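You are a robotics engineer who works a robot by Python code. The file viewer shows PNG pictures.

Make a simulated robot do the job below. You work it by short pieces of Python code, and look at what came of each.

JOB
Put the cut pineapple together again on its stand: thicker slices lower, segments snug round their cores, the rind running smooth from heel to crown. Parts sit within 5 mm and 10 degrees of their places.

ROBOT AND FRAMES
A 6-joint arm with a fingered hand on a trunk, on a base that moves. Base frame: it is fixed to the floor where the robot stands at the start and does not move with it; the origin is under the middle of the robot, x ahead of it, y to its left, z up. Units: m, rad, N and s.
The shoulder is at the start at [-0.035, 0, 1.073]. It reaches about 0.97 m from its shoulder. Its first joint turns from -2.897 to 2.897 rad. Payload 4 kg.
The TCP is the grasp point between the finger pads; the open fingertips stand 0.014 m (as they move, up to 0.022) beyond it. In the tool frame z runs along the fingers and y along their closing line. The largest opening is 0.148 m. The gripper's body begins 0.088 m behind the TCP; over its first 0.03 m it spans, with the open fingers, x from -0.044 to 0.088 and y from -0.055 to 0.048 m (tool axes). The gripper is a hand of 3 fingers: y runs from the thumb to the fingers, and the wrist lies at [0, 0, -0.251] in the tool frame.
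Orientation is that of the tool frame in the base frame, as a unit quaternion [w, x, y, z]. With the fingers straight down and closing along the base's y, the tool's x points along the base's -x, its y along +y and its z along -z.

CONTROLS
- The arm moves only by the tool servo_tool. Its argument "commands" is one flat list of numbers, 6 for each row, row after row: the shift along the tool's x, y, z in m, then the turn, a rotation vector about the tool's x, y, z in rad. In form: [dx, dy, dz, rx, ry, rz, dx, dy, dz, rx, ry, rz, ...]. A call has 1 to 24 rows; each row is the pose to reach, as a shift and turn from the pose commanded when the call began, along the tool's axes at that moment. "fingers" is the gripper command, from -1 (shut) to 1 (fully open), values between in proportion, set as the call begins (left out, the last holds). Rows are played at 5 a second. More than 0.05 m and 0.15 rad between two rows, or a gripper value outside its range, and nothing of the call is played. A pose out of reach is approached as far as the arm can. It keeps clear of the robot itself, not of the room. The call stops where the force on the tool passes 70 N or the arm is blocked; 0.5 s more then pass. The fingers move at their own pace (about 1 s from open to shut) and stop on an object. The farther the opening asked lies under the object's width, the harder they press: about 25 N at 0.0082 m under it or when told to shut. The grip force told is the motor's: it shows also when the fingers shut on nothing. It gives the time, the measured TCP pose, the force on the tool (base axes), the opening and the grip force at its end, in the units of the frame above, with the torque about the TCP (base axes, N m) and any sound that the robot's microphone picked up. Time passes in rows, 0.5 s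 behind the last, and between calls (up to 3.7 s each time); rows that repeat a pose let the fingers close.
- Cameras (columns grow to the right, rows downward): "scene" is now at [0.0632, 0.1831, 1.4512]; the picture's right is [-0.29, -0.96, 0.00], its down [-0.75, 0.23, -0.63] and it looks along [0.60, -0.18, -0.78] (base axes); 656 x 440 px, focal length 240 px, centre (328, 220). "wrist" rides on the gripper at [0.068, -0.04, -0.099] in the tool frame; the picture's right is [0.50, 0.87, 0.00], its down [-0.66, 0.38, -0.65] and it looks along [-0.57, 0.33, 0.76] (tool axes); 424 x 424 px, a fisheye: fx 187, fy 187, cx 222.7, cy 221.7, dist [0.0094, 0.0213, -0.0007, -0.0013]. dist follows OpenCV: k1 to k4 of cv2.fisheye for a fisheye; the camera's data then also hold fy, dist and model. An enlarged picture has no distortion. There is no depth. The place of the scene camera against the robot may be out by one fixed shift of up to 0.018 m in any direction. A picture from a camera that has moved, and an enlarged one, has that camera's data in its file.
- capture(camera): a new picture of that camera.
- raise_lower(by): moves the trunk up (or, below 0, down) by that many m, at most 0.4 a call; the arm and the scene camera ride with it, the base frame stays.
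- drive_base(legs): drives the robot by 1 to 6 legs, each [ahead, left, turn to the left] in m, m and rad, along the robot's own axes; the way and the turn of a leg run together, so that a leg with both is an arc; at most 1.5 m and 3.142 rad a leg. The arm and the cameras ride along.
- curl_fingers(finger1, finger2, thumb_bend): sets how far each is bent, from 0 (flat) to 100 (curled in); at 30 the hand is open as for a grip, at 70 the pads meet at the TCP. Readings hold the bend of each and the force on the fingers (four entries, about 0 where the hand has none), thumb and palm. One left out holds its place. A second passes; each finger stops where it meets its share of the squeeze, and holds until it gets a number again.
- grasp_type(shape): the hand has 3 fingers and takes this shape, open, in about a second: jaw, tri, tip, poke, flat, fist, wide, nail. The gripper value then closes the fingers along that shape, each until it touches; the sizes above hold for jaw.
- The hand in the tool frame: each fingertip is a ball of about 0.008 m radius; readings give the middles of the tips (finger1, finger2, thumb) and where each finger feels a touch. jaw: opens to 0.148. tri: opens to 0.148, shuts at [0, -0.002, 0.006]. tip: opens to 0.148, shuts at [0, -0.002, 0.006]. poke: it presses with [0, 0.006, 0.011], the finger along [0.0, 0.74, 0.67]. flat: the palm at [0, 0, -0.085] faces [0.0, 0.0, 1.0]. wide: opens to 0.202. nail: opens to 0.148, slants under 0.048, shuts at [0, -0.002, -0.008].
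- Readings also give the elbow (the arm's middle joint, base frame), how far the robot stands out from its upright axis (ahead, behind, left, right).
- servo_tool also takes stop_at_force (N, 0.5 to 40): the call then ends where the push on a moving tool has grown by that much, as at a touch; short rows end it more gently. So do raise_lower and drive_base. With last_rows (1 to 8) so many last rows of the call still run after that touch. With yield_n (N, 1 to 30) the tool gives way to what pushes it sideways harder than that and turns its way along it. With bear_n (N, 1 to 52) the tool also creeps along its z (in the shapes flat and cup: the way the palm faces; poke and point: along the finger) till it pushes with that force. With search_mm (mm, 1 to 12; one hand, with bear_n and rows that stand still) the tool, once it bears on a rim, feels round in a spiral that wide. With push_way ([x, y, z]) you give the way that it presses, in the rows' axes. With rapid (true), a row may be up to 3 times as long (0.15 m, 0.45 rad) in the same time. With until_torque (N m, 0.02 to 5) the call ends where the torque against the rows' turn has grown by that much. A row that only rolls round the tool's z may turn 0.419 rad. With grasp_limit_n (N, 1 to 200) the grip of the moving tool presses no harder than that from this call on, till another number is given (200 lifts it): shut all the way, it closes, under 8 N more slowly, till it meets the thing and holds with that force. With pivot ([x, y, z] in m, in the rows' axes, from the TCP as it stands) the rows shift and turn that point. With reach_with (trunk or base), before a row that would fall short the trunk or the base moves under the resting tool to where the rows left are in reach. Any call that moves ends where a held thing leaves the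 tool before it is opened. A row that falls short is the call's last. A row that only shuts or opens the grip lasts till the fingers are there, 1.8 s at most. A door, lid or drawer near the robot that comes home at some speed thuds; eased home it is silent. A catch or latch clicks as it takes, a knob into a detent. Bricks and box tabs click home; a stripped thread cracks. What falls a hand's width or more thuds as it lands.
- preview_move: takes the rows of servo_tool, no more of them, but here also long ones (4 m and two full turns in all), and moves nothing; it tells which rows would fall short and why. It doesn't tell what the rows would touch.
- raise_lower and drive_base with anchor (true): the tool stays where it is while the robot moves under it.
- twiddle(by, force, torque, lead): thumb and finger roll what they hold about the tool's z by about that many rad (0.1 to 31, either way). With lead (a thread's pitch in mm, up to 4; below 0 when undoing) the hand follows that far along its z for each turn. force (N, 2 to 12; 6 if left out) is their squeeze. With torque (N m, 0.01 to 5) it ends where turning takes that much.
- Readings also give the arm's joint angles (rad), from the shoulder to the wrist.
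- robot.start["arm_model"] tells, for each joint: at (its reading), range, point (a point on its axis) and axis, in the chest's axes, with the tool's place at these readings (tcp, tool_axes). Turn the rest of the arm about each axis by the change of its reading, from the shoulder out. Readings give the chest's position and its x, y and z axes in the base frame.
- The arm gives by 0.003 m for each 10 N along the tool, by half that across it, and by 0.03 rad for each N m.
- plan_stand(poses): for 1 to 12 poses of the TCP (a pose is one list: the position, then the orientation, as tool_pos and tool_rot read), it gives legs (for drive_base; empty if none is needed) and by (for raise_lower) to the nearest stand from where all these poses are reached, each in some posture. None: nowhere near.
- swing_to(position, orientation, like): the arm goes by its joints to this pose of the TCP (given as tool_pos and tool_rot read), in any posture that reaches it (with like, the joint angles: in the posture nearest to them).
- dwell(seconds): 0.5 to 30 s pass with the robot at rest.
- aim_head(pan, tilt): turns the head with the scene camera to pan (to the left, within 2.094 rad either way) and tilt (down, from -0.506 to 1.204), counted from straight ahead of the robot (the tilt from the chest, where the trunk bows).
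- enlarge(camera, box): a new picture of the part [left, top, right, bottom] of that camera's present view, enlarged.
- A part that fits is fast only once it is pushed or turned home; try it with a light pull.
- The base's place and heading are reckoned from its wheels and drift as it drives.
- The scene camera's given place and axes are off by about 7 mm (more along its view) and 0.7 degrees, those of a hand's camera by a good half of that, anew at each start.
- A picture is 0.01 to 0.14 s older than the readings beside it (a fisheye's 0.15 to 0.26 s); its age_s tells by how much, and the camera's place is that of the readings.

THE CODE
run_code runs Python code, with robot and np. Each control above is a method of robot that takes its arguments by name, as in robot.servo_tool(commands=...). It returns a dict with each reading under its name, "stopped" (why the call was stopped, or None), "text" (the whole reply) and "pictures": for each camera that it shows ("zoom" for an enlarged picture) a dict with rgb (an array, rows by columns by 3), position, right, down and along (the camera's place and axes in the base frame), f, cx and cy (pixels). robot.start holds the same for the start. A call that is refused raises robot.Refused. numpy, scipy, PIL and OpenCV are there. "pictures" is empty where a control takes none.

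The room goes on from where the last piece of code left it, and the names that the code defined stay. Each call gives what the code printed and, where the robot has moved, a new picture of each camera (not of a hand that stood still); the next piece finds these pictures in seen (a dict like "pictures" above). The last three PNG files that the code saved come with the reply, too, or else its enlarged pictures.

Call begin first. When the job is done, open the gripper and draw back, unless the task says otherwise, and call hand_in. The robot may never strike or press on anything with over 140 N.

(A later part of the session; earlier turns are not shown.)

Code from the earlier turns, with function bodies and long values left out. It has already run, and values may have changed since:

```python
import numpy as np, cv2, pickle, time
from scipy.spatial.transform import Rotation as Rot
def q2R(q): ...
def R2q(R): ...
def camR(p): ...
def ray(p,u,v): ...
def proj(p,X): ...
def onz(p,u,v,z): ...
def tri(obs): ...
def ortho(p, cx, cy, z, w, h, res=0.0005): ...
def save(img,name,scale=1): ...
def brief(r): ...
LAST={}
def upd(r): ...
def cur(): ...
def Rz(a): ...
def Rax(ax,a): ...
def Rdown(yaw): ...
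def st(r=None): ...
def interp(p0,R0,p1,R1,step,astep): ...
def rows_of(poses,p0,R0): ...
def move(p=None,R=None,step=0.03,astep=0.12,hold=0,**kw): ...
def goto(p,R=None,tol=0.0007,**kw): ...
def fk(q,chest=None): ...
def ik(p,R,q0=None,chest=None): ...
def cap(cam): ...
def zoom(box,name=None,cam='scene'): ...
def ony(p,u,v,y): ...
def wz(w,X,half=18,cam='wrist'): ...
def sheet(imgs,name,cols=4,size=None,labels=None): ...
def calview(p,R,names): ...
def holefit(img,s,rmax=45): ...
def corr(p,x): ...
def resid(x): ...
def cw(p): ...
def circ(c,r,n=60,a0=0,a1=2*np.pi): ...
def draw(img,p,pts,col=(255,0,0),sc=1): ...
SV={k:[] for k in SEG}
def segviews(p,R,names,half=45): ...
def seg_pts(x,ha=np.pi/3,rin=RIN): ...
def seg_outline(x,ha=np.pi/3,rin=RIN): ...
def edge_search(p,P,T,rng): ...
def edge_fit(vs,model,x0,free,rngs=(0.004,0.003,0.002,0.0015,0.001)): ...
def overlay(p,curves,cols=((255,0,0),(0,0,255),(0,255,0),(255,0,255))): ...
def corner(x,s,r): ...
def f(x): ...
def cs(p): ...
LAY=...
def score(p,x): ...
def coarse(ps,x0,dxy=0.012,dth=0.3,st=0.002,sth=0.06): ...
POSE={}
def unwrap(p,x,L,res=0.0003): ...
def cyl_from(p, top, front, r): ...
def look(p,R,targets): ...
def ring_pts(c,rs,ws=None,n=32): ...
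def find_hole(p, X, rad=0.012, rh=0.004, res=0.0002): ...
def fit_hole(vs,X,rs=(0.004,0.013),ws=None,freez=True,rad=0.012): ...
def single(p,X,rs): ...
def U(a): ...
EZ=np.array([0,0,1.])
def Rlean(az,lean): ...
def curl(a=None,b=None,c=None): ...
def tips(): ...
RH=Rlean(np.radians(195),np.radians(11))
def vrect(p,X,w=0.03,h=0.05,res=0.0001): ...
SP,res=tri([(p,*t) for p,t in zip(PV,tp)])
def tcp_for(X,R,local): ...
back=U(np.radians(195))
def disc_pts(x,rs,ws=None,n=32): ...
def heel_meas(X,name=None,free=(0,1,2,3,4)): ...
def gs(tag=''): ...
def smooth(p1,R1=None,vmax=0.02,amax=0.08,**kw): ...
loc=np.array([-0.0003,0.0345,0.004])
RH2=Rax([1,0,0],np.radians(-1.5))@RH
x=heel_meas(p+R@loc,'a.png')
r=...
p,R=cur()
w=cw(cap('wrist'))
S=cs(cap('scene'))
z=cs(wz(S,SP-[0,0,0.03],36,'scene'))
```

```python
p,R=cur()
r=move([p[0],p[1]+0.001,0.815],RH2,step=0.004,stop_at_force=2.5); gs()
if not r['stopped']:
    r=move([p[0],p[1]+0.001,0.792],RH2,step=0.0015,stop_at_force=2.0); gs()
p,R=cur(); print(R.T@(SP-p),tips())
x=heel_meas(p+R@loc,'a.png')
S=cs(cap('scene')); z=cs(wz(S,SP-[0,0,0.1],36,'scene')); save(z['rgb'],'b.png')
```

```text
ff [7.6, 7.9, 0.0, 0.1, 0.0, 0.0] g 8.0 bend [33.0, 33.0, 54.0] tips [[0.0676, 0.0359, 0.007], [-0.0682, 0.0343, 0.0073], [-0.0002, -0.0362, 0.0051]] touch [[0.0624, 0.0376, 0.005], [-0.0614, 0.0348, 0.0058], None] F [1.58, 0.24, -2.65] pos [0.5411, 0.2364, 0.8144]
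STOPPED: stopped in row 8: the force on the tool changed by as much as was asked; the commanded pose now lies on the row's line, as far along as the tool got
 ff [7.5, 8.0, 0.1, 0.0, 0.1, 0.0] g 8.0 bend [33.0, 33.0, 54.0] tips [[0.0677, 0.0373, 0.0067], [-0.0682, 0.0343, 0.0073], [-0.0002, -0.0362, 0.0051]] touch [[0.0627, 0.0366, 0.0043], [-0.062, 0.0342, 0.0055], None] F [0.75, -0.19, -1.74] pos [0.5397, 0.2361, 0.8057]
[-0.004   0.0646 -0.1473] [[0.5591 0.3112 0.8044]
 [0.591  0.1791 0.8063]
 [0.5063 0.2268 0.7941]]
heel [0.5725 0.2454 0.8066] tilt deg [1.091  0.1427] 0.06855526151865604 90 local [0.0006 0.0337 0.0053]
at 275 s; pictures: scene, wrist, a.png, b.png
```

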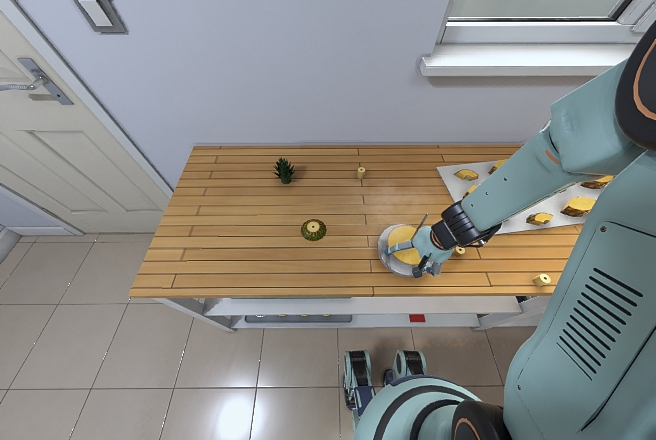

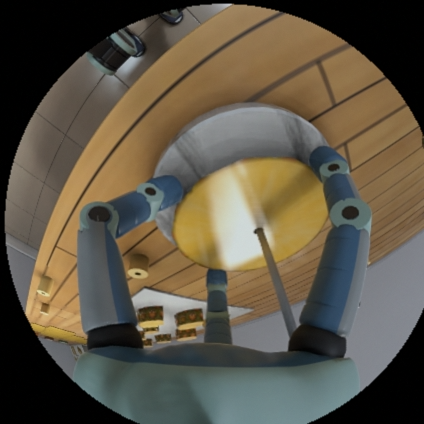

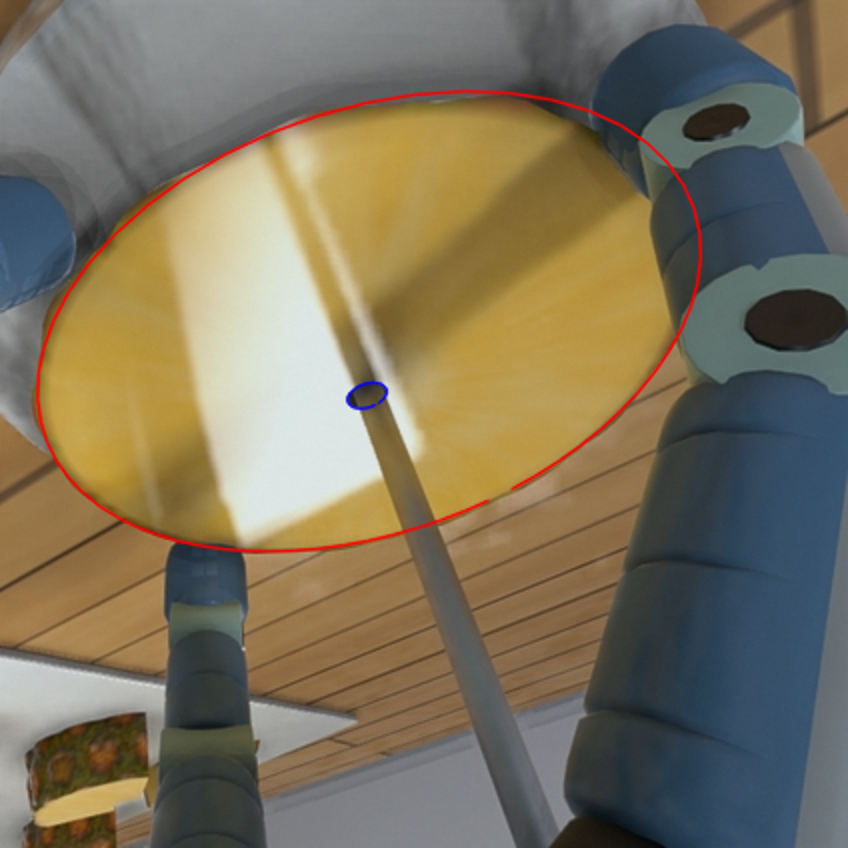

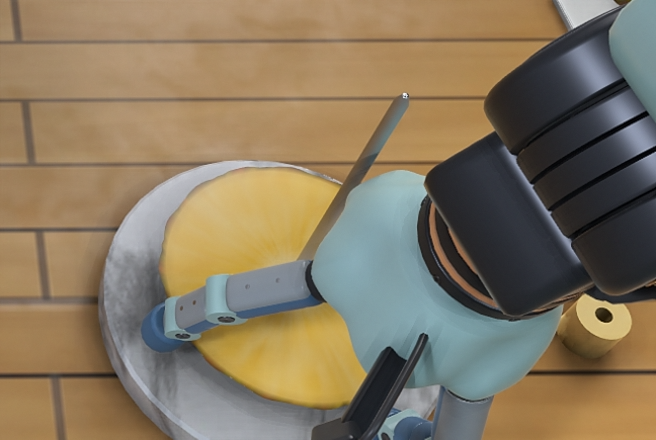

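```python
p,R=cur(); r=move(p-[0,0,0.002],R,step=0.001); r=gs('press')
if r['mean force'][2]>-0.6:
    curl(18,18,None); gs('open')
    p,R=cur(); r=move(p+0.016*back+[0,0,0.002],R,step=0.004,stop_at_force=3); st()
    p,R=cur(); r=move(p+0.01*back+[0,0,0.07],R,step=0.01,stop_at_force=3); st()
    x=heel_meas(np.array([SP[0],SP[1],0.806]),'a.png')
```

```text
press ff [6.6, 8.5, 0.0, 0.1, 0.1, 0.0] g 6.7 bend [33.0, 33.0, 54.0] tips [[0.0677, 0.0373, 0.0067], [-0.0682, 0.0343, 0.0073], [-0.0002, -0.0362, 0.0051]] touch [[0.0618, 0.0372, 0.0041], [-0.0636, 0.0339, 0.0061], None] F [0.12, -2.08, 2.6] pos [0.5395, 0.2375, 0.8036]
open ff [0.1, 0.1, 0.0, 0.0, 0.1, 0.0] g 0.1 bend [18.0, 18.0, 55.0] tips [[0.0823, 0.0474, -0.0023], [-0.0834, 0.0477, -0.0009], [0.0, -0.0329, 0.0036]] touch None F [0.01, 0.15, -0.03] pos [0.5396, 0.2373, 0.8014]
stop: None pos [0.5244, 0.2325, 0.8043] q [0.068, 0.606, 0.79, 0.064] F [0.1, -0.1, 0.3] T [0.01, -0.01, 0.01] w 0.1012 g 0.0 ff [0.0, 0.0, 0.0, 0.0, 0.1, 0.0] J [0.176, 0.339, 0.0, 2.433, 1.314, 0.11, -1.88] base [0.2088, 0.3232, -0.141]
stop: None pos [0.5144, 0.23, 0.8753] q [0.069, 0.607, 0.789, 0.064] F [-0.1, 0.5, 0.6] T [0.0, 0.04, 0.0] w 0.1012 g 0.1 ff [0.0, 0.0, 0.1, 0.1, 0.0, 0.0] J [0.204, 0.113, 0.0, 2.45, 0.454, 0.267, -1.033] base [0.2088, 0.3231, -0.141]
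heel [0.5732 0.2444 0.8059] tilt deg [ 0.7853 -1.2273] 0.04859846204520804 95 local [0.0008 0.0467 0.0794]
at 284 s; pictures: scene, wrist, a.png
```

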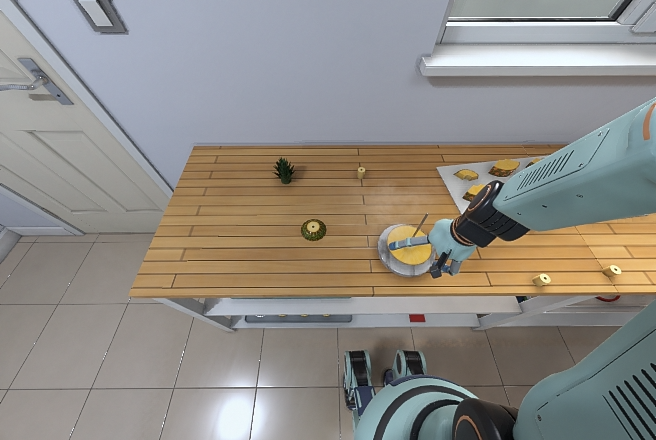

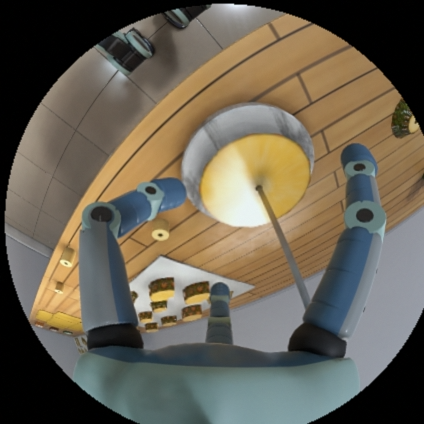

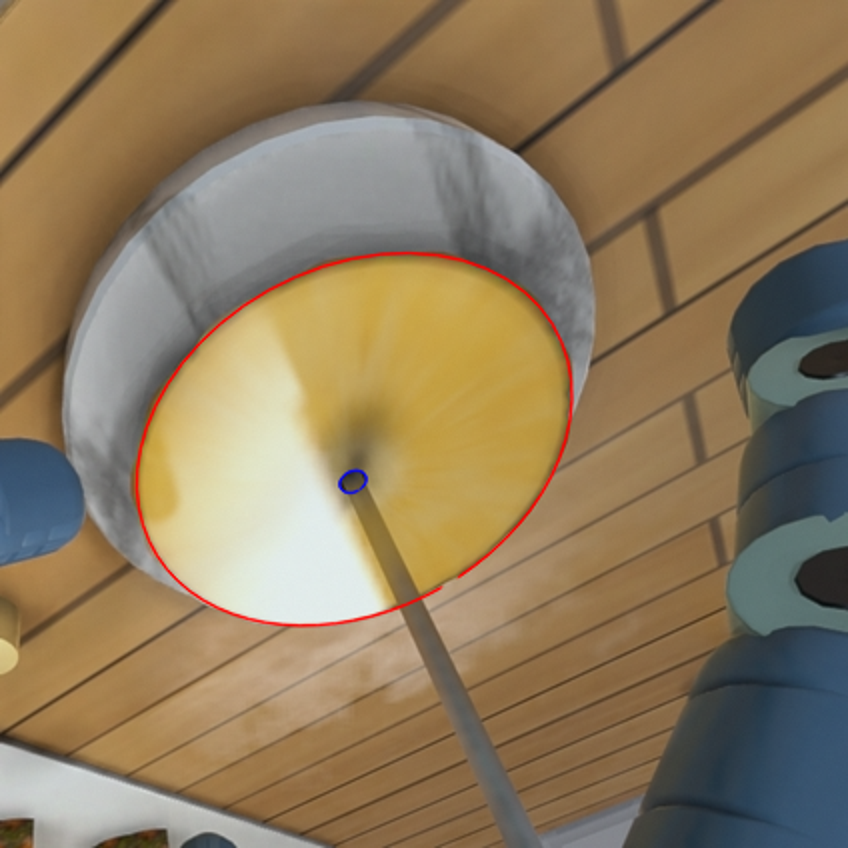

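```python
def check(path,q=None,verbose=False):
    q=np.array(LAST['joint angles']) if q is None else q; p0,R0=cur(); out=[]
    for p1,R1 in path:
        Q=[];E=[]
        for p,R in interp(p0,R0,np.array(p1,float),R1,0.03,0.15):
            q,e=ik(p,R,q); Q.append(q);E.append(e)
        Q=np.array(Q); print('to',np.array(p1),'err %.4f'%max(E),'J6 %.2f..%.2f'%(Q[:,5].min(),Q[:,5].max()),'elbow %.2f..%.2f'%(Q[:,3].min(),Q[:,3].max()),'J5 %.2f'%Q[-1,4],'J7 %.2f..%.2f'%(Q[:,6].min(),Q[:,6].max()))
        p0,R0=np.array(p1,float),R1
    return q
d2r=np.radians
p,R=cur(); move([p[0]-0.005,p[1],1.03],R,step=0.02); 
RC=Rlean(d2r(180),d2r(25)); CD=np.array([0.8958,0.313,0.7945])
for az in (100,250,270):
    RP=Rlean(d2r(az),d2r(25)); print(az)
    check([([0.75,0.3,1.03],RC),(CD,RC),([0.75,0.3,1.03],RC),([0.575,0.245,1.03],RP),([0.575,0.245,0.83],RP)])
```

```text
100
to [0.75 0.3  1.03] err 0.0000 J6 0.56..0.74 elbow 1.80..2.25 J5 0.02 J7 -0.66..-0.07
to [0.8958 0.313  0.7945] err 0.0000 J6 0.37..0.52 elbow 1.30..1.78 J5 -0.02 J7 -0.07..-0.02
to [0.75 0.3  1.03] err 0.0000 J6 0.37..0.56 elbow 1.38..1.80 J5 0.02 J7 -0.07..-0.02
to [0.575 0.245 1.03 ] err 0.0000 J6 0.55..0.95 elbow 1.86..2.10 J5 -0.59 J7 0.19..1.82
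to [0.575 0.245 0.83 ] err 0.0000 J6 0.54..0.88 elbow 2.13..2.23 J5 -1.06 J7 1.88..2.42
250
to [0.75 0.3  1.03] err 0.0000 J6 0.56..0.74 elbow 1.80..2.25 J5 0.02 J7 -0.66..-0.07
to [0.8958 0.313  0.7945] err 0.0000 J6 0.37..0.52 elbow 1.30..1.78 J5 -0.02 J7 -0.07..-0.02
to [0.75 0.3  1.03] err 0.0000 J6 0.37..0.56 elbow 1.38..1.80 J5 0.02 J7 -0.07..-0.02
to [0.575 0.245 1.03 ] err 0.0000 J6 0.56..1.07 elbow 1.86..2.02 J5 0.56 J7 -2.02..-0.38
to [0.575 0.245 0.83 ] err 0.0000 J6 0.65..1.00 elbow 2.05..2.15 J5 0.88 J7 -2.47..-2.07
270
to [0.75 0.3  1.03] err 0.0000 J6 0.56..0.74 elbow 1.80..2.25 J5 0.02 J7 -0.66..-0.07
to [0.8958 0.313  0.7945] err 0.0000 J6 0.37..0.52 elbow 1.30..1.78 J5 -0.02 J7 -0.07..-0.02
to [0.75 0.3  1.03] err 0.0000 J6 0.37..0.56 elbow 1.38..1.80 J5 0.02 J7 -0.07..-0.02
to [0.575 0.245 1.03 ] err 0.0000 J6 0.56..1.22 elbow 1.85..1.93 J5 0.47 J7 -2.26..-0.38
to [0.575 0.245 0.83 ] err 0.0000 J6 0.78..1.15 elbow 1.94..2.03 J5 0.65 J7 -2.56..-2.30
at 286 s; pictures: scene, wrist
```

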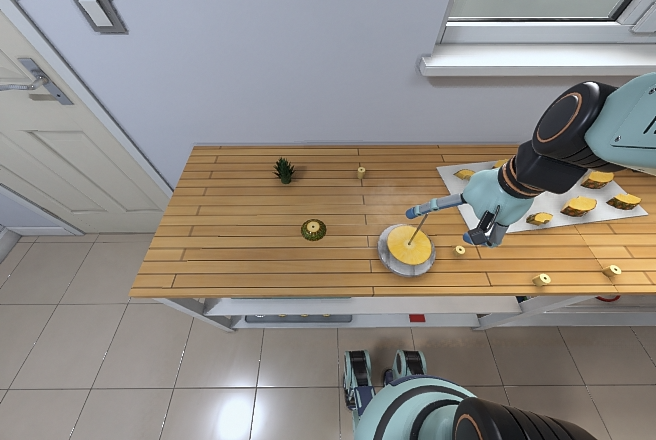

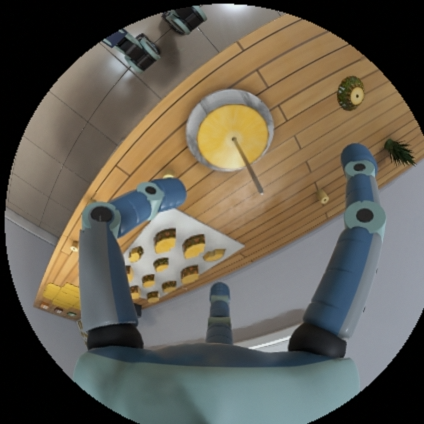

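```python
def core_meas(X,h=None,name=None,size=0.028,rad=0.012):
    robot.dwell(seconds=0.5); w=cw(cap('wrist')); dist=np.linalg.norm(X-w['position'])
    z=cw(wz(w,X-[0,0,0.008],max(20,int(187*size/dist))))
    x,e,n=edge_fit([z],lambda x:ring_pts(x,(0.004,0.013)),find_hole(z,X,rad),[0,1,2],(0.0015,0.001,0.0007))
    p,R=cur(); print('core',x,round(e,3),n,'local',R.T@(x-p))
    if name: save(overlay(z,[circ(x,0.013),circ(x,0.004)]+([circ(x-[0,0,h],0.013)] if h else [])),name,2)
    return x,z
curl(52,52,64)
smooth([0.76,0.3,1.03],RC,0.04,0.12)
LOC=np.array([0,0.012,0.006]); bk=U(d2r(180))
goto(tcp_for(CD-[0,0,0.008],RC,LOC)+0.012*bk+[0,0,0.045],RC)
x,z=core_meas(CD,0.035,'a.png'); print(tips())
```

```text
core [0.8961 0.3124 0.793 ] 0.062 64 local [0.0021 0.0068 0.0465]
[[0.8919 0.3468 0.8354]
 [0.8912 0.2747 0.8366]
 [0.8558 0.3109 0.8185]]
at 293 s; pictures: scene, wrist, a.png
```

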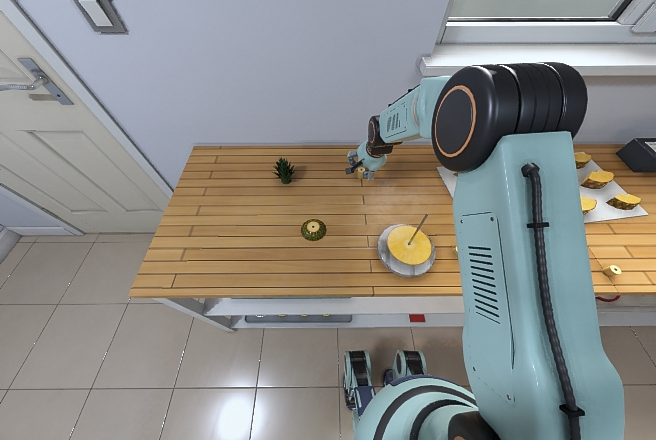

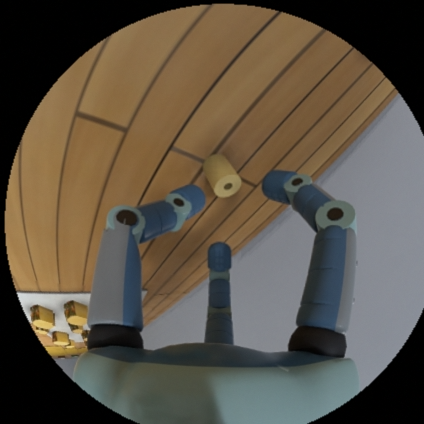

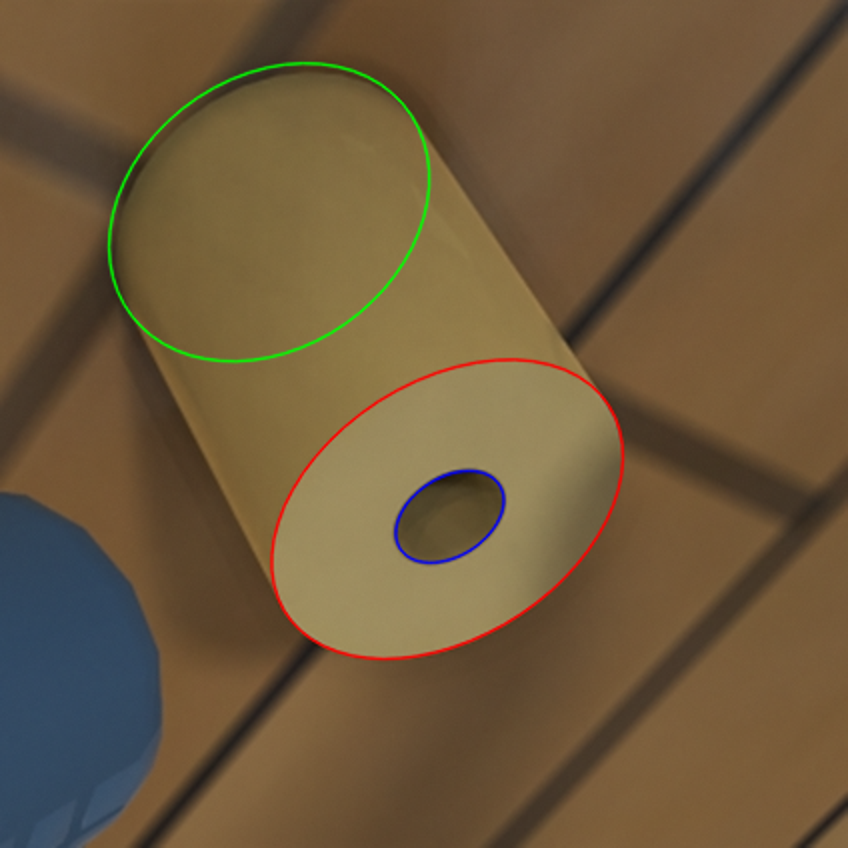

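```python
CD=x.copy()
PG=tcp_for(CD-[0,0,0.0075],RC,LOC)
r=move(PG+0.010*bk+[0,0,0.002],RC,step=0.008,stop_at_force=3,grasp_limit_n=16); st()
r=goto(PG,RC,step=0.004); st(); print(tips())
x,z=core_meas(CD,0.034)
r=curl(75,75,None); gs('pinch')
x,z=core_meas(x,0.034,'a.png')
```

```text
stop: None pos [0.8729, 0.3157, 0.7887] q [0.151, 0.689, 0.692, 0.152] F [-0.7, -0.6, -1.1] T [0.01, 0.02, 0.0] w 0.0383 g 0.0 ff [0.1, 0.0, 0.0, 0.0, 0.0, 0.1] J [-0.119, 0.822, 0.0, 1.412, -0.009, 0.307, -0.03] base [0.2088, 0.3231, -0.141]
stop: None pos [0.8814, 0.3118, 0.786] q [0.152, 0.689, 0.692, 0.153] F [0.2, -0.1, -0.8] T [0.01, -0.02, 0.0] w 0.0383 g 0.1 ff [0.0, 0.1, 0.0, 0.0, 0.1, 0.0] J [-0.115, 0.846, 0.0, 1.367, -0.007, 0.326, -0.033] base [0.2088, 0.3231, -0.141]
[[0.9029 0.348  0.7895]
 [0.9028 0.2759 0.79  ]
 [0.867  0.312  0.7724]]
core [0.8977 0.3129 0.7941] 0.046 64 local [ 0.0011  0.0182 -0.0005]
pinch ff [4.6, 4.1, 0.1, 0.0, 0.1, 0.0] g 4.7 bend [64.0, 63.0, 64.0] tips [[0.0182, 0.0078, 0.0065], [-0.0183, 0.0096, 0.006], [0.0003, -0.0188, 0.0063]] touch [[0.0113, 0.0088, 0.0062], [-0.0134, 0.0104, 0.0077], None] F [0.11, 0.17, 1.57] pos [0.8817, 0.3134, 0.7881]
core [0.894  0.3115 0.7923] 0.071 64 local [-0.0018  0.0129  0.0014]
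at 301 s; pictures: scene, wrist, a.png
```

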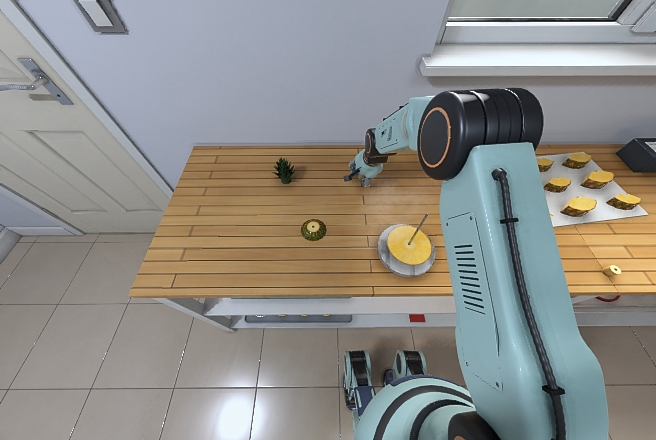

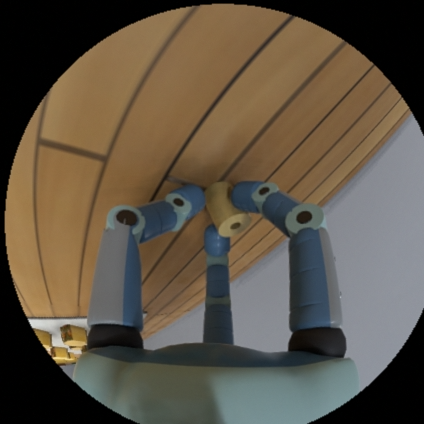

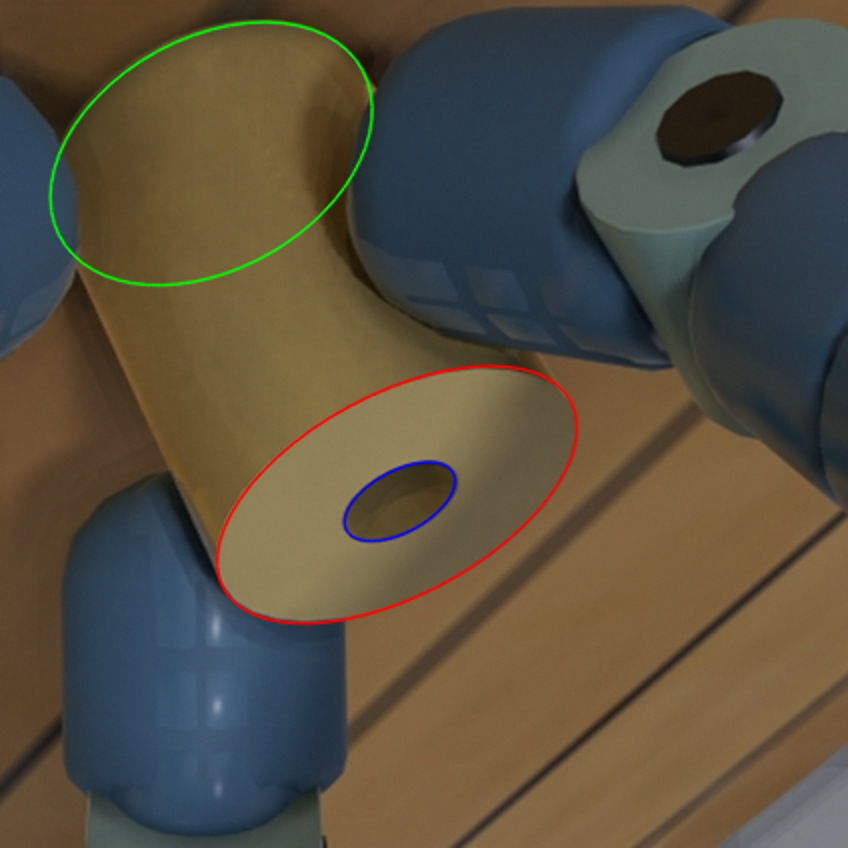

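```python
def core5(X,h,name=None,tilt=(0,0)):
    robot.dwell(seconds=0.5); w=cw(cap('wrist')); dist=np.linalg.norm(X-w['position'])
    z=cw(wz(w,X-[0,0,0.008],max(20,int(187*0.028/dist)))); upd(robot.dwell(seconds=0.5))
    x,e,n=edge_fit([z],lambda x:disc_pts(x,(0.004,0.013),None,48),np.r_[find_hole(z,X,0.008),tilt],[0,1,2,3,4],(0.0015,0.001,0.0007,0.0005))
    p,R=cur(); ax=Rot.from_rotvec([x[3],x[4],0]).apply(EZ)
    print('core',x[:3],'tilt',np.degrees(x[3:]),round(e,3),n,'local',R.T@(x[:3]-p),'axis local',R.T@ax)
    xb=x.copy(); xb[:3]-=h*ax
    if name: save(overlay(z,[disc_pts(x,(0.013,),None,60)[0],disc_pts(x,(0.004,),None,40)[0],disc_pts(xb,(0.013,),None,60)[0]]),name,1.5)
    return R.T@(x[:3]-p),R.T@ax
p,R=cur(); lc=R.T@(x-p)
r=smooth(p+[0,0,0.03],RC,0.01); gs()
p,R=cur(); lc,la=core5(p+R@lc,0.034)
RP=Rlean(d2r(260),d2r(25))
smooth([0.76,0.28,1.03],RC,0.03)
smooth(tcp_for([SP[0]+0.0,SP[1]-0.035,1.02],RP,lc),RP,0.03,0.1); gs()
p,R=cur(); lc,la=core5(p+R@lc,0.034,'a.png')
w=cw(cap('wrist')); z=wz(w,SP-[0,0,0.01],35); 
if z: z=cw(z); save(overlay(z,[circ(SP,0.0012),circ(SP-[0,0,0.007],0.003)]),'b.png',1.5)
```

```text
ff [4.2, 4.1, 0.0, 0.0, 0.0, 0.0] g 3.6 bend [64.0, 63.0, 64.0] tips [[0.0182, 0.0078, 0.0065], [-0.0187, 0.0087, 0.0064], [0.0003, -0.0188, 0.0063]] touch [[0.0124, 0.0091, 0.0065], [-0.0131, 0.0096, 0.0074], None] F [-0.35, 0.04, 0.04] pos [0.8809, 0.313, 0.8178]
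core [0.8953 0.3106 0.821 ] tilt [ 0.6249 -0.9909] 0.045 96 local [-0.0025  0.0144  0.0033] axis local [-0.0104  0.4079 -0.913 ]
 ff [4.1, 4.2, 0.0, 0.0, 0.1, 0.0] g 4.0 bend [64.0, 63.0, 64.0] tips [[0.0182, 0.0078, 0.0065], [-0.0187, 0.0087, 0.0064], [0.0003, -0.0188, 0.0063]] touch [[0.0117, 0.0089, 0.0069], [-0.0124, 0.0093, 0.0069], None] F [0.21, 0.12, -0.33] pos [0.5708, 0.1945, 1.017]
core [0.5763 0.208  1.0207] tilt [0.5149 0.47  ] 0.026 96 local [-0.0032  0.0145  0.0027] axis local [-0.0104  0.4204 -0.9073]
at 313 s; pictures: scene, wrist, a.png, b.png
```

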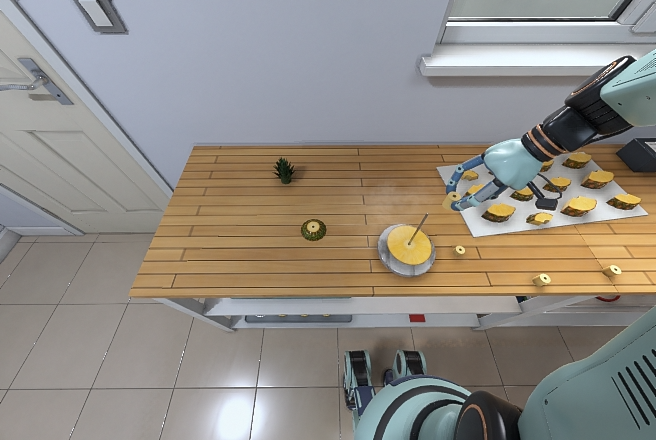

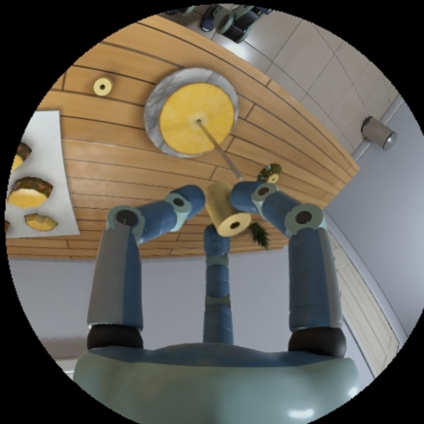

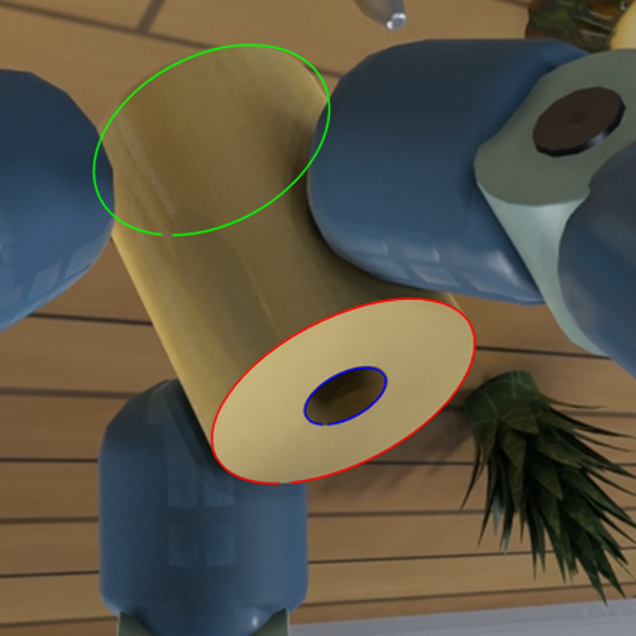

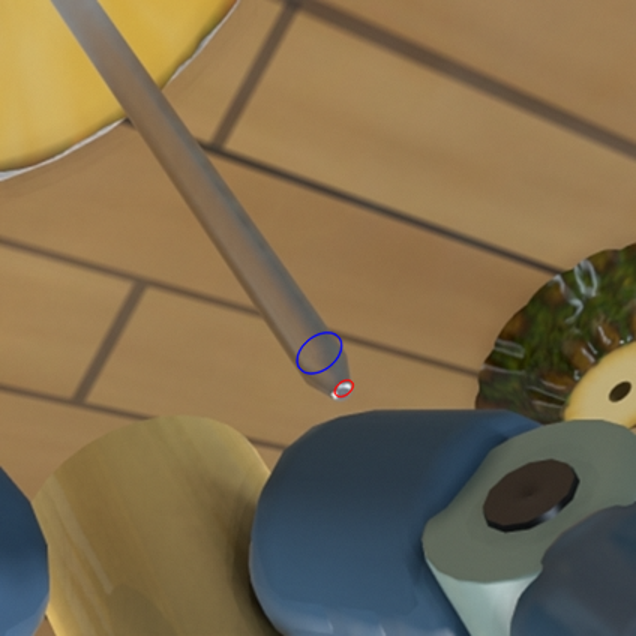

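```python
lc=np.array([-0.0012,0.013,-0.0002]); lb=lc-0.034*la
goto(tcp_for(SP+[0,0,0.008],RP,lb),RP,step=0.012,tol=0.0005); robot.dwell(seconds=0.5); upd(robot.dwell(seconds=0.5))
p,R=cur(); print('bottom',p+R@lb,'top',p+R@lc,SP)
S=cs(cap('scene')); z=cs(wz(S,SP+[0,0,0.02],18,'scene'))
save(overlay(z,[circ(p+R@lc,0.013),circ(p+R@lb,0.013),circ(SP-[0,0,0.02],0.003),circ(SP-[0,0,0.04],0.003)]),'a.png',1.5)
w=cw(cap('wrist')); z2=cw(wz(w,SP+[0,0,0.01],40)); save(overlay(z2,[circ(p+R@lc,0.013),circ(p+R@lb,0.013),circ(SP-[0,0,0.02],0.003),circ(SP-[0,0,0.04],0.003)]),'b.png',1.5)
```

```text
bottom [0.5758 0.2458 0.9705] top [0.5761 0.2456 1.0045] [0.5751 0.2449 0.9624]
at 316 s; pictures: scene, wrist, a.png, b.png
```

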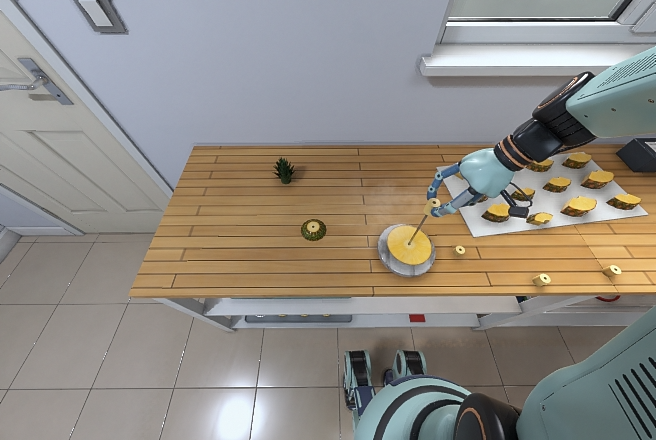

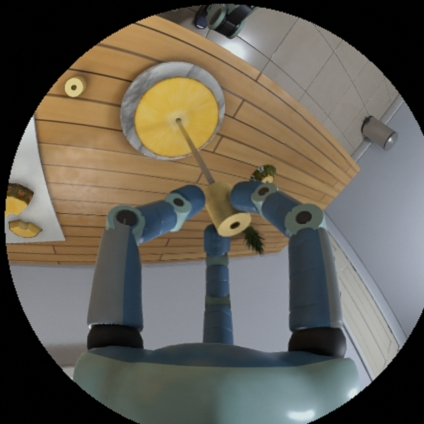

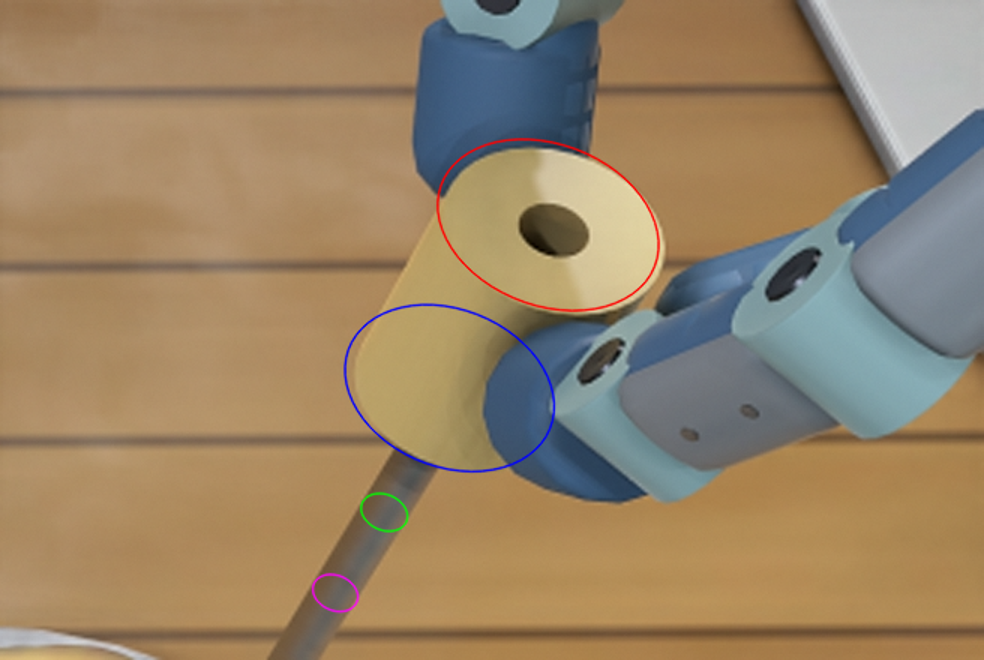

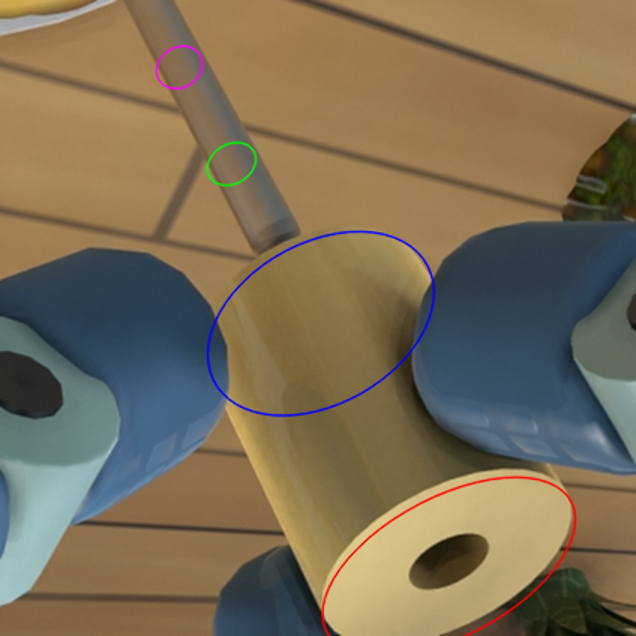

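```python
p,R=cur()
r=move(p-[0,0,0.04],RP,step=0.002,stop_at_force=2); gs()
if not r['stopped']:
    p,R=cur(); print('top',p+R@lc)
    r=move(tcp_for([SP[0],SP[1],0.815],RP,lb),RP,step=0.005,stop_at_force=2.5); gs()
w=cw(cap('wrist')); p,R=cur(); z2=cw(wz(w,p+R@lc,50)); save(z2['rgb'],'b.png',1.5); print('bottom',p+R@lb)
```

```text
ff [4.2, 4.1, 0.1, 0.1, 0.1, 0.0] g 4.0 bend [64.0, 63.0, 64.0] tips [[0.0182, 0.0078, 0.0065], [-0.0193, 0.0081, 0.0063], [0.0003, -0.0188, 0.0063]] touch [[0.012, 0.0092, 0.0074], [-0.0136, 0.0094, 0.0075], None] F [0.06, 0.05, 0.06] pos [0.5738, 0.2334, 0.9604]
top [0.577  0.2447 0.9661]
 ff [3.9, 4.4, 0.0, 0.0, 0.0, 0.1] g 4.6 bend [64.0, 63.0, 64.0] tips [[0.0172, 0.0082, 0.0056], [-0.0193, 0.0081, 0.0063], [0.0003, -0.0188, 0.0063]] touch [[0.0114, 0.0092, 0.0066], [-0.0127, 0.0092, 0.0066], None] F [0.84, -0.17, 0.06] pos [0.5711, 0.2346, 0.8412]
bottom [0.5739 0.2459 0.8128]
at 327 s; pictures: scene, wrist, b.png
```

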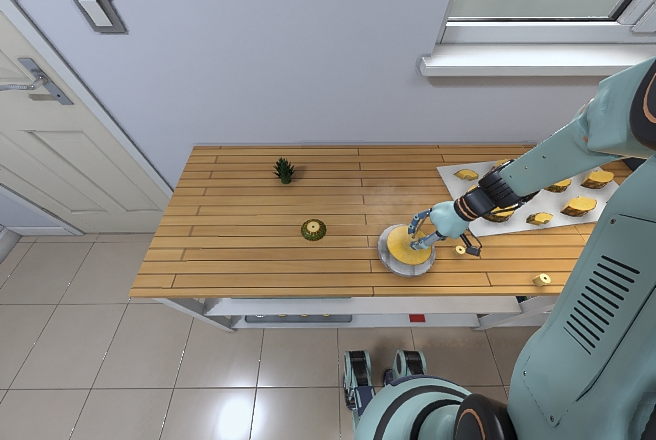

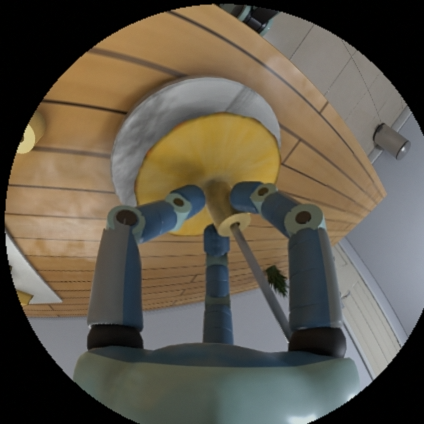

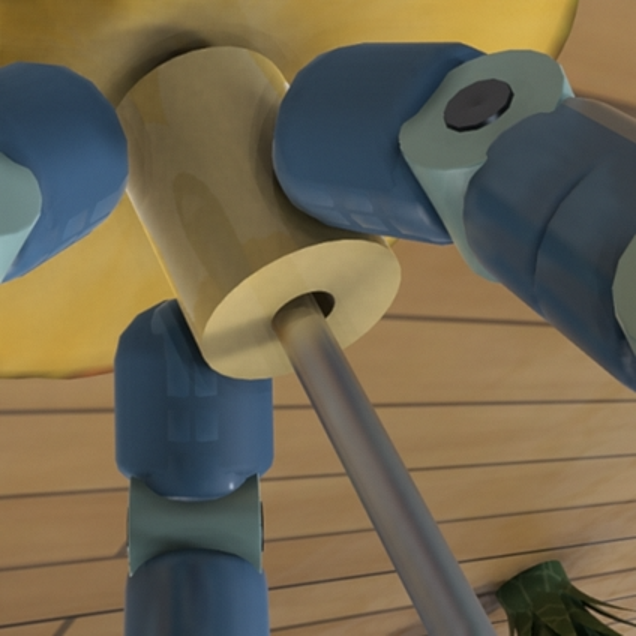

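```python
p,R=cur()
r=move(p+[0.001,0,-0.014],RP,step=0.0012,stop_at_force=1.5); gs(); p,R=cur(); print('bottom',p+R@lb)
curl(50,50,None)
p,R=cur(); r=move(p+0.05*U(d2r(260))+[0,0,0.025],RP,step=0.008,stop_at_force=3); st()
move(hold=3,fingers=1)
HV2=[]
C0=np.array([SP[0],SP[1],0.80])
p,R=cur(); move(p+0.05*U(d2r(260))+[0,0,0.03],RP)
RL=Rlean(d2r(262),d2r(40))
look(C0+0.125*U(d2r(270))+[0,0,0.07],RL,[(C0,0.085,HV2)]); print(tips())
save(np.clip(HV2[0]['rgb']*1.5,0,255).astype(np.uint8),'a.png',2)
```

```text
STOPPED: stopped in row 8: the force on the tool changed by as much as was asked; the commanded pose now lies on the row's line, as far along as the tool got
 ff [4.0, 4.3, 0.0, 0.0, 0.0, 0.0] g 4.5 bend [64.0, 63.0, 64.0] tips [[0.0172, 0.0082, 0.0056], [-0.0193, 0.0081, 0.0063], [0.0003, -0.0188, 0.0063]] touch [[0.0115, 0.0088, 0.0068], [-0.0123, 0.0088, 0.0066], None] F [0.03, 0.31, 0.67] pos [0.5728, 0.2325, 0.8343]
bottom [0.5756 0.2438 0.8059]
stop: None pos [0.5646, 0.1846, 0.8601] q [0.021, 0.086, 0.972, 0.217] F [-0.7, 0.6, 0.5] T [-0.01, -0.01, 0.02] w 0.042 g 0.1 ff [0.1, 0.1, 0.1, 0.0, 0.1, 0.0] J [0.456, 0.431, 0.0, 2.018, 0.656, 0.846, -2.517] base [0.2088, 0.3232, -0.141]
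[[0.5105 0.1646 0.893 ]
 [0.6506 0.1453 0.894 ]
 [0.5679 0.0609 0.8136]]
at 338 s; pictures: scene, wrist, a.png
```

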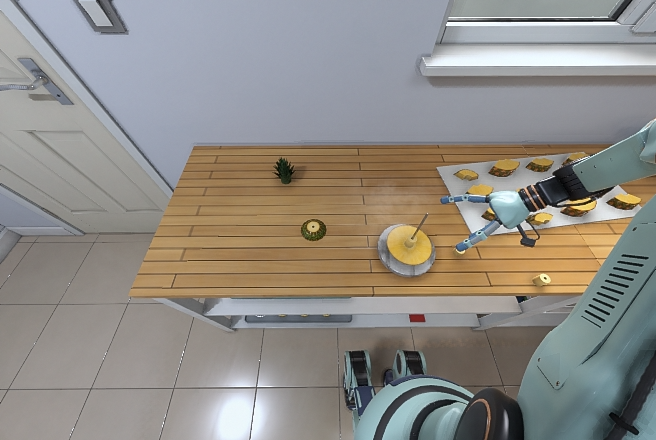

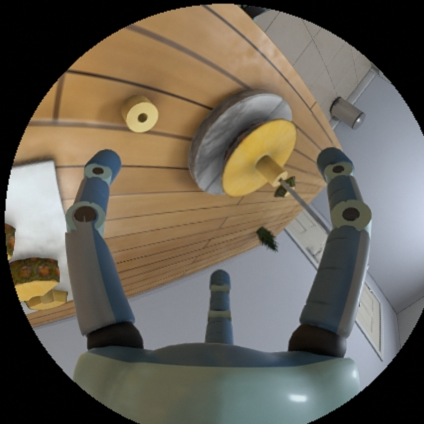

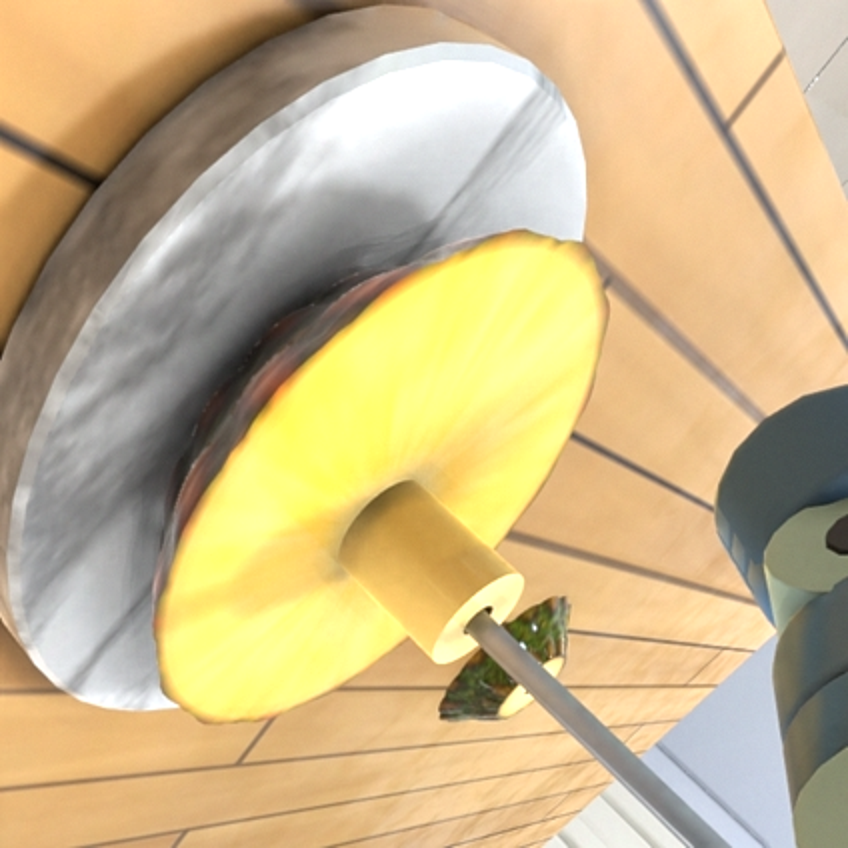

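```python
p=HV2[0]
xh,e,n=edge_fit([p],lambda x:ring_pts(x,(0.0637,),None,64),[SP[0],SP[1],0.806],[0,1,2],(0.003,0.002,0.001)); print(xh,e)
A,V=np.meshgrid(d2r(np.arange(170,330,0.125)),np.arange(0,0.022,0.0001))
r=0.064-0.65*V
X=np.stack([xh[0]+r*np.cos(A),xh[1]+r*np.sin(A),xh[2]+0.002-V],-1); uv=proj(p,X).astype(np.float32)
im=np.clip(cv2.remap(p['rgb'],uv[...,0],uv[...,1],cv2.INTER_CUBIC)*2.2,0,255).astype(np.uint8)
for a in range(170,330,10): cv2.putText(im,str(a),((a-170)*8,210),0,0.45,(0,255,255),1); cv2.line(im,((a-170)*8,190),((a-170)*8,220),(0,255,255))
u1=unwrap(SV['f2'][0],POSE['f2'],LAY[1],0.0002); u1=cv2.resize(u1,(960,u1.shape[0]))
save(np.vstack([np.pad(u1,((0,0),(0,320),(0,0))),im]),'a.png')
```

```text
[0.5747 0.2434 0.8073] 0.06806591462472922
at 338 s; pictures: a.png
```

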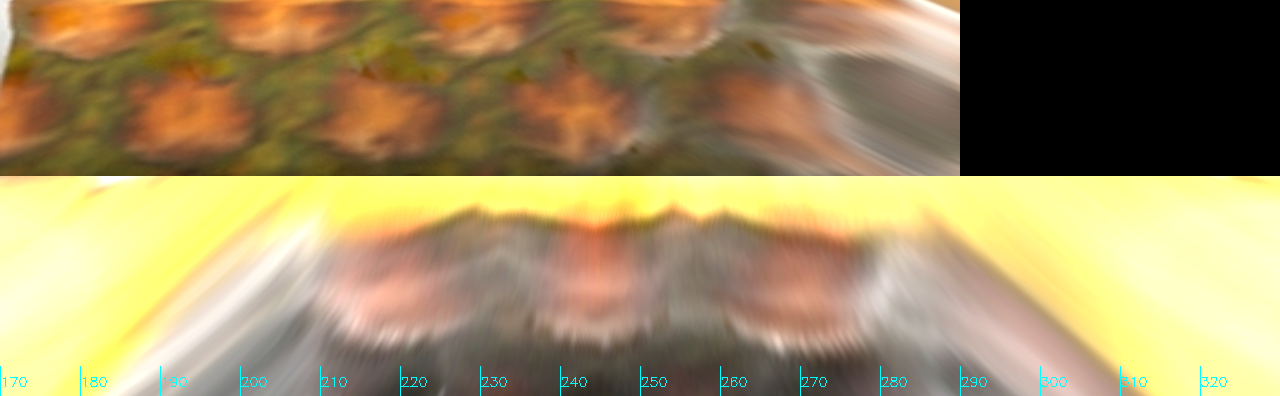

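```python
p,R=cur(); move(p+[0,0,0.15],R)
smooth([0.62,0.1,1.06],Rlean(d2r(190),0),0.04,0.12)
def spike_scene(guess,ztop,name=None,rad=0.012):
    S=cs(cap('scene')); X=np.array([guess[0],guess[1],ztop]); z=cs(wz(S,X,18,'scene'))
    best=None
    for dx in np.arange(-rad,rad+1e-6,0.001):
        for dy in np.arange(-rad,rad+1e-6,0.001):
            P,T,_=ring_pts(X+[dx,dy,0],(0.013,0.004),None,24); N=np.stack([-T[:,1],T[:,0],0*T[:,0]],-1)
            if '_g' not in z: z['_g']=cv2.GaussianBlur(z['rgb'].astype(np.float32),(0,0),1.5)
            a=proj(z,P+0.0008*N).round().astype(int); b=proj(z,P-0.0008*N).round().astype(int)
            sc=np.minimum(np.linalg.norm(z['_g'][a[:,1],a[:,0]]-z['_g'][b[:,1],b[:,0]],axis=1),40).mean()
            if best is None or sc>best[0]: best=(sc,X+[dx,dy,0])
    x,e,n=edge_fit([z],lambda x:ring_pts(x,(0.013,)),best[1],[0,1],(0.0015,0.001))
    if name: save(overlay(z,[circ(x,0.013),circ(x,0.004)]),name)
    return x
Z1=0.8065+0.034
c0=spike_scene(SP,Z1); print('before',c0,SP)
r=upd(robot.drive_base(legs=[[0,-0.44,0]])); st()
c1=spike_scene(SP,Z1,'a.png'); print('after',c1)
```

```text
before [0.575  0.2463 0.8405] [0.5751 0.2449 0.9624]
stop: None pos [0.5636, -0.3141, 1.0589] q [0.0, 0.638, 0.77, 0.0] F [0.4, 0.9, 0.6] T [0.03, 0.01, -0.05] w 0.1469 g 0.0 ff [0.0, 0.0, 0.0, 0.0, 0.0, 0.0] J [0.363, 0.208, 0.0, 1.602, 0.066, 1.173, -0.707] base [0.1478, -0.0939, -0.132]
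after [0.5736 0.2465 0.8405]
at 348 s; pictures: scene, wrist, a.png
```

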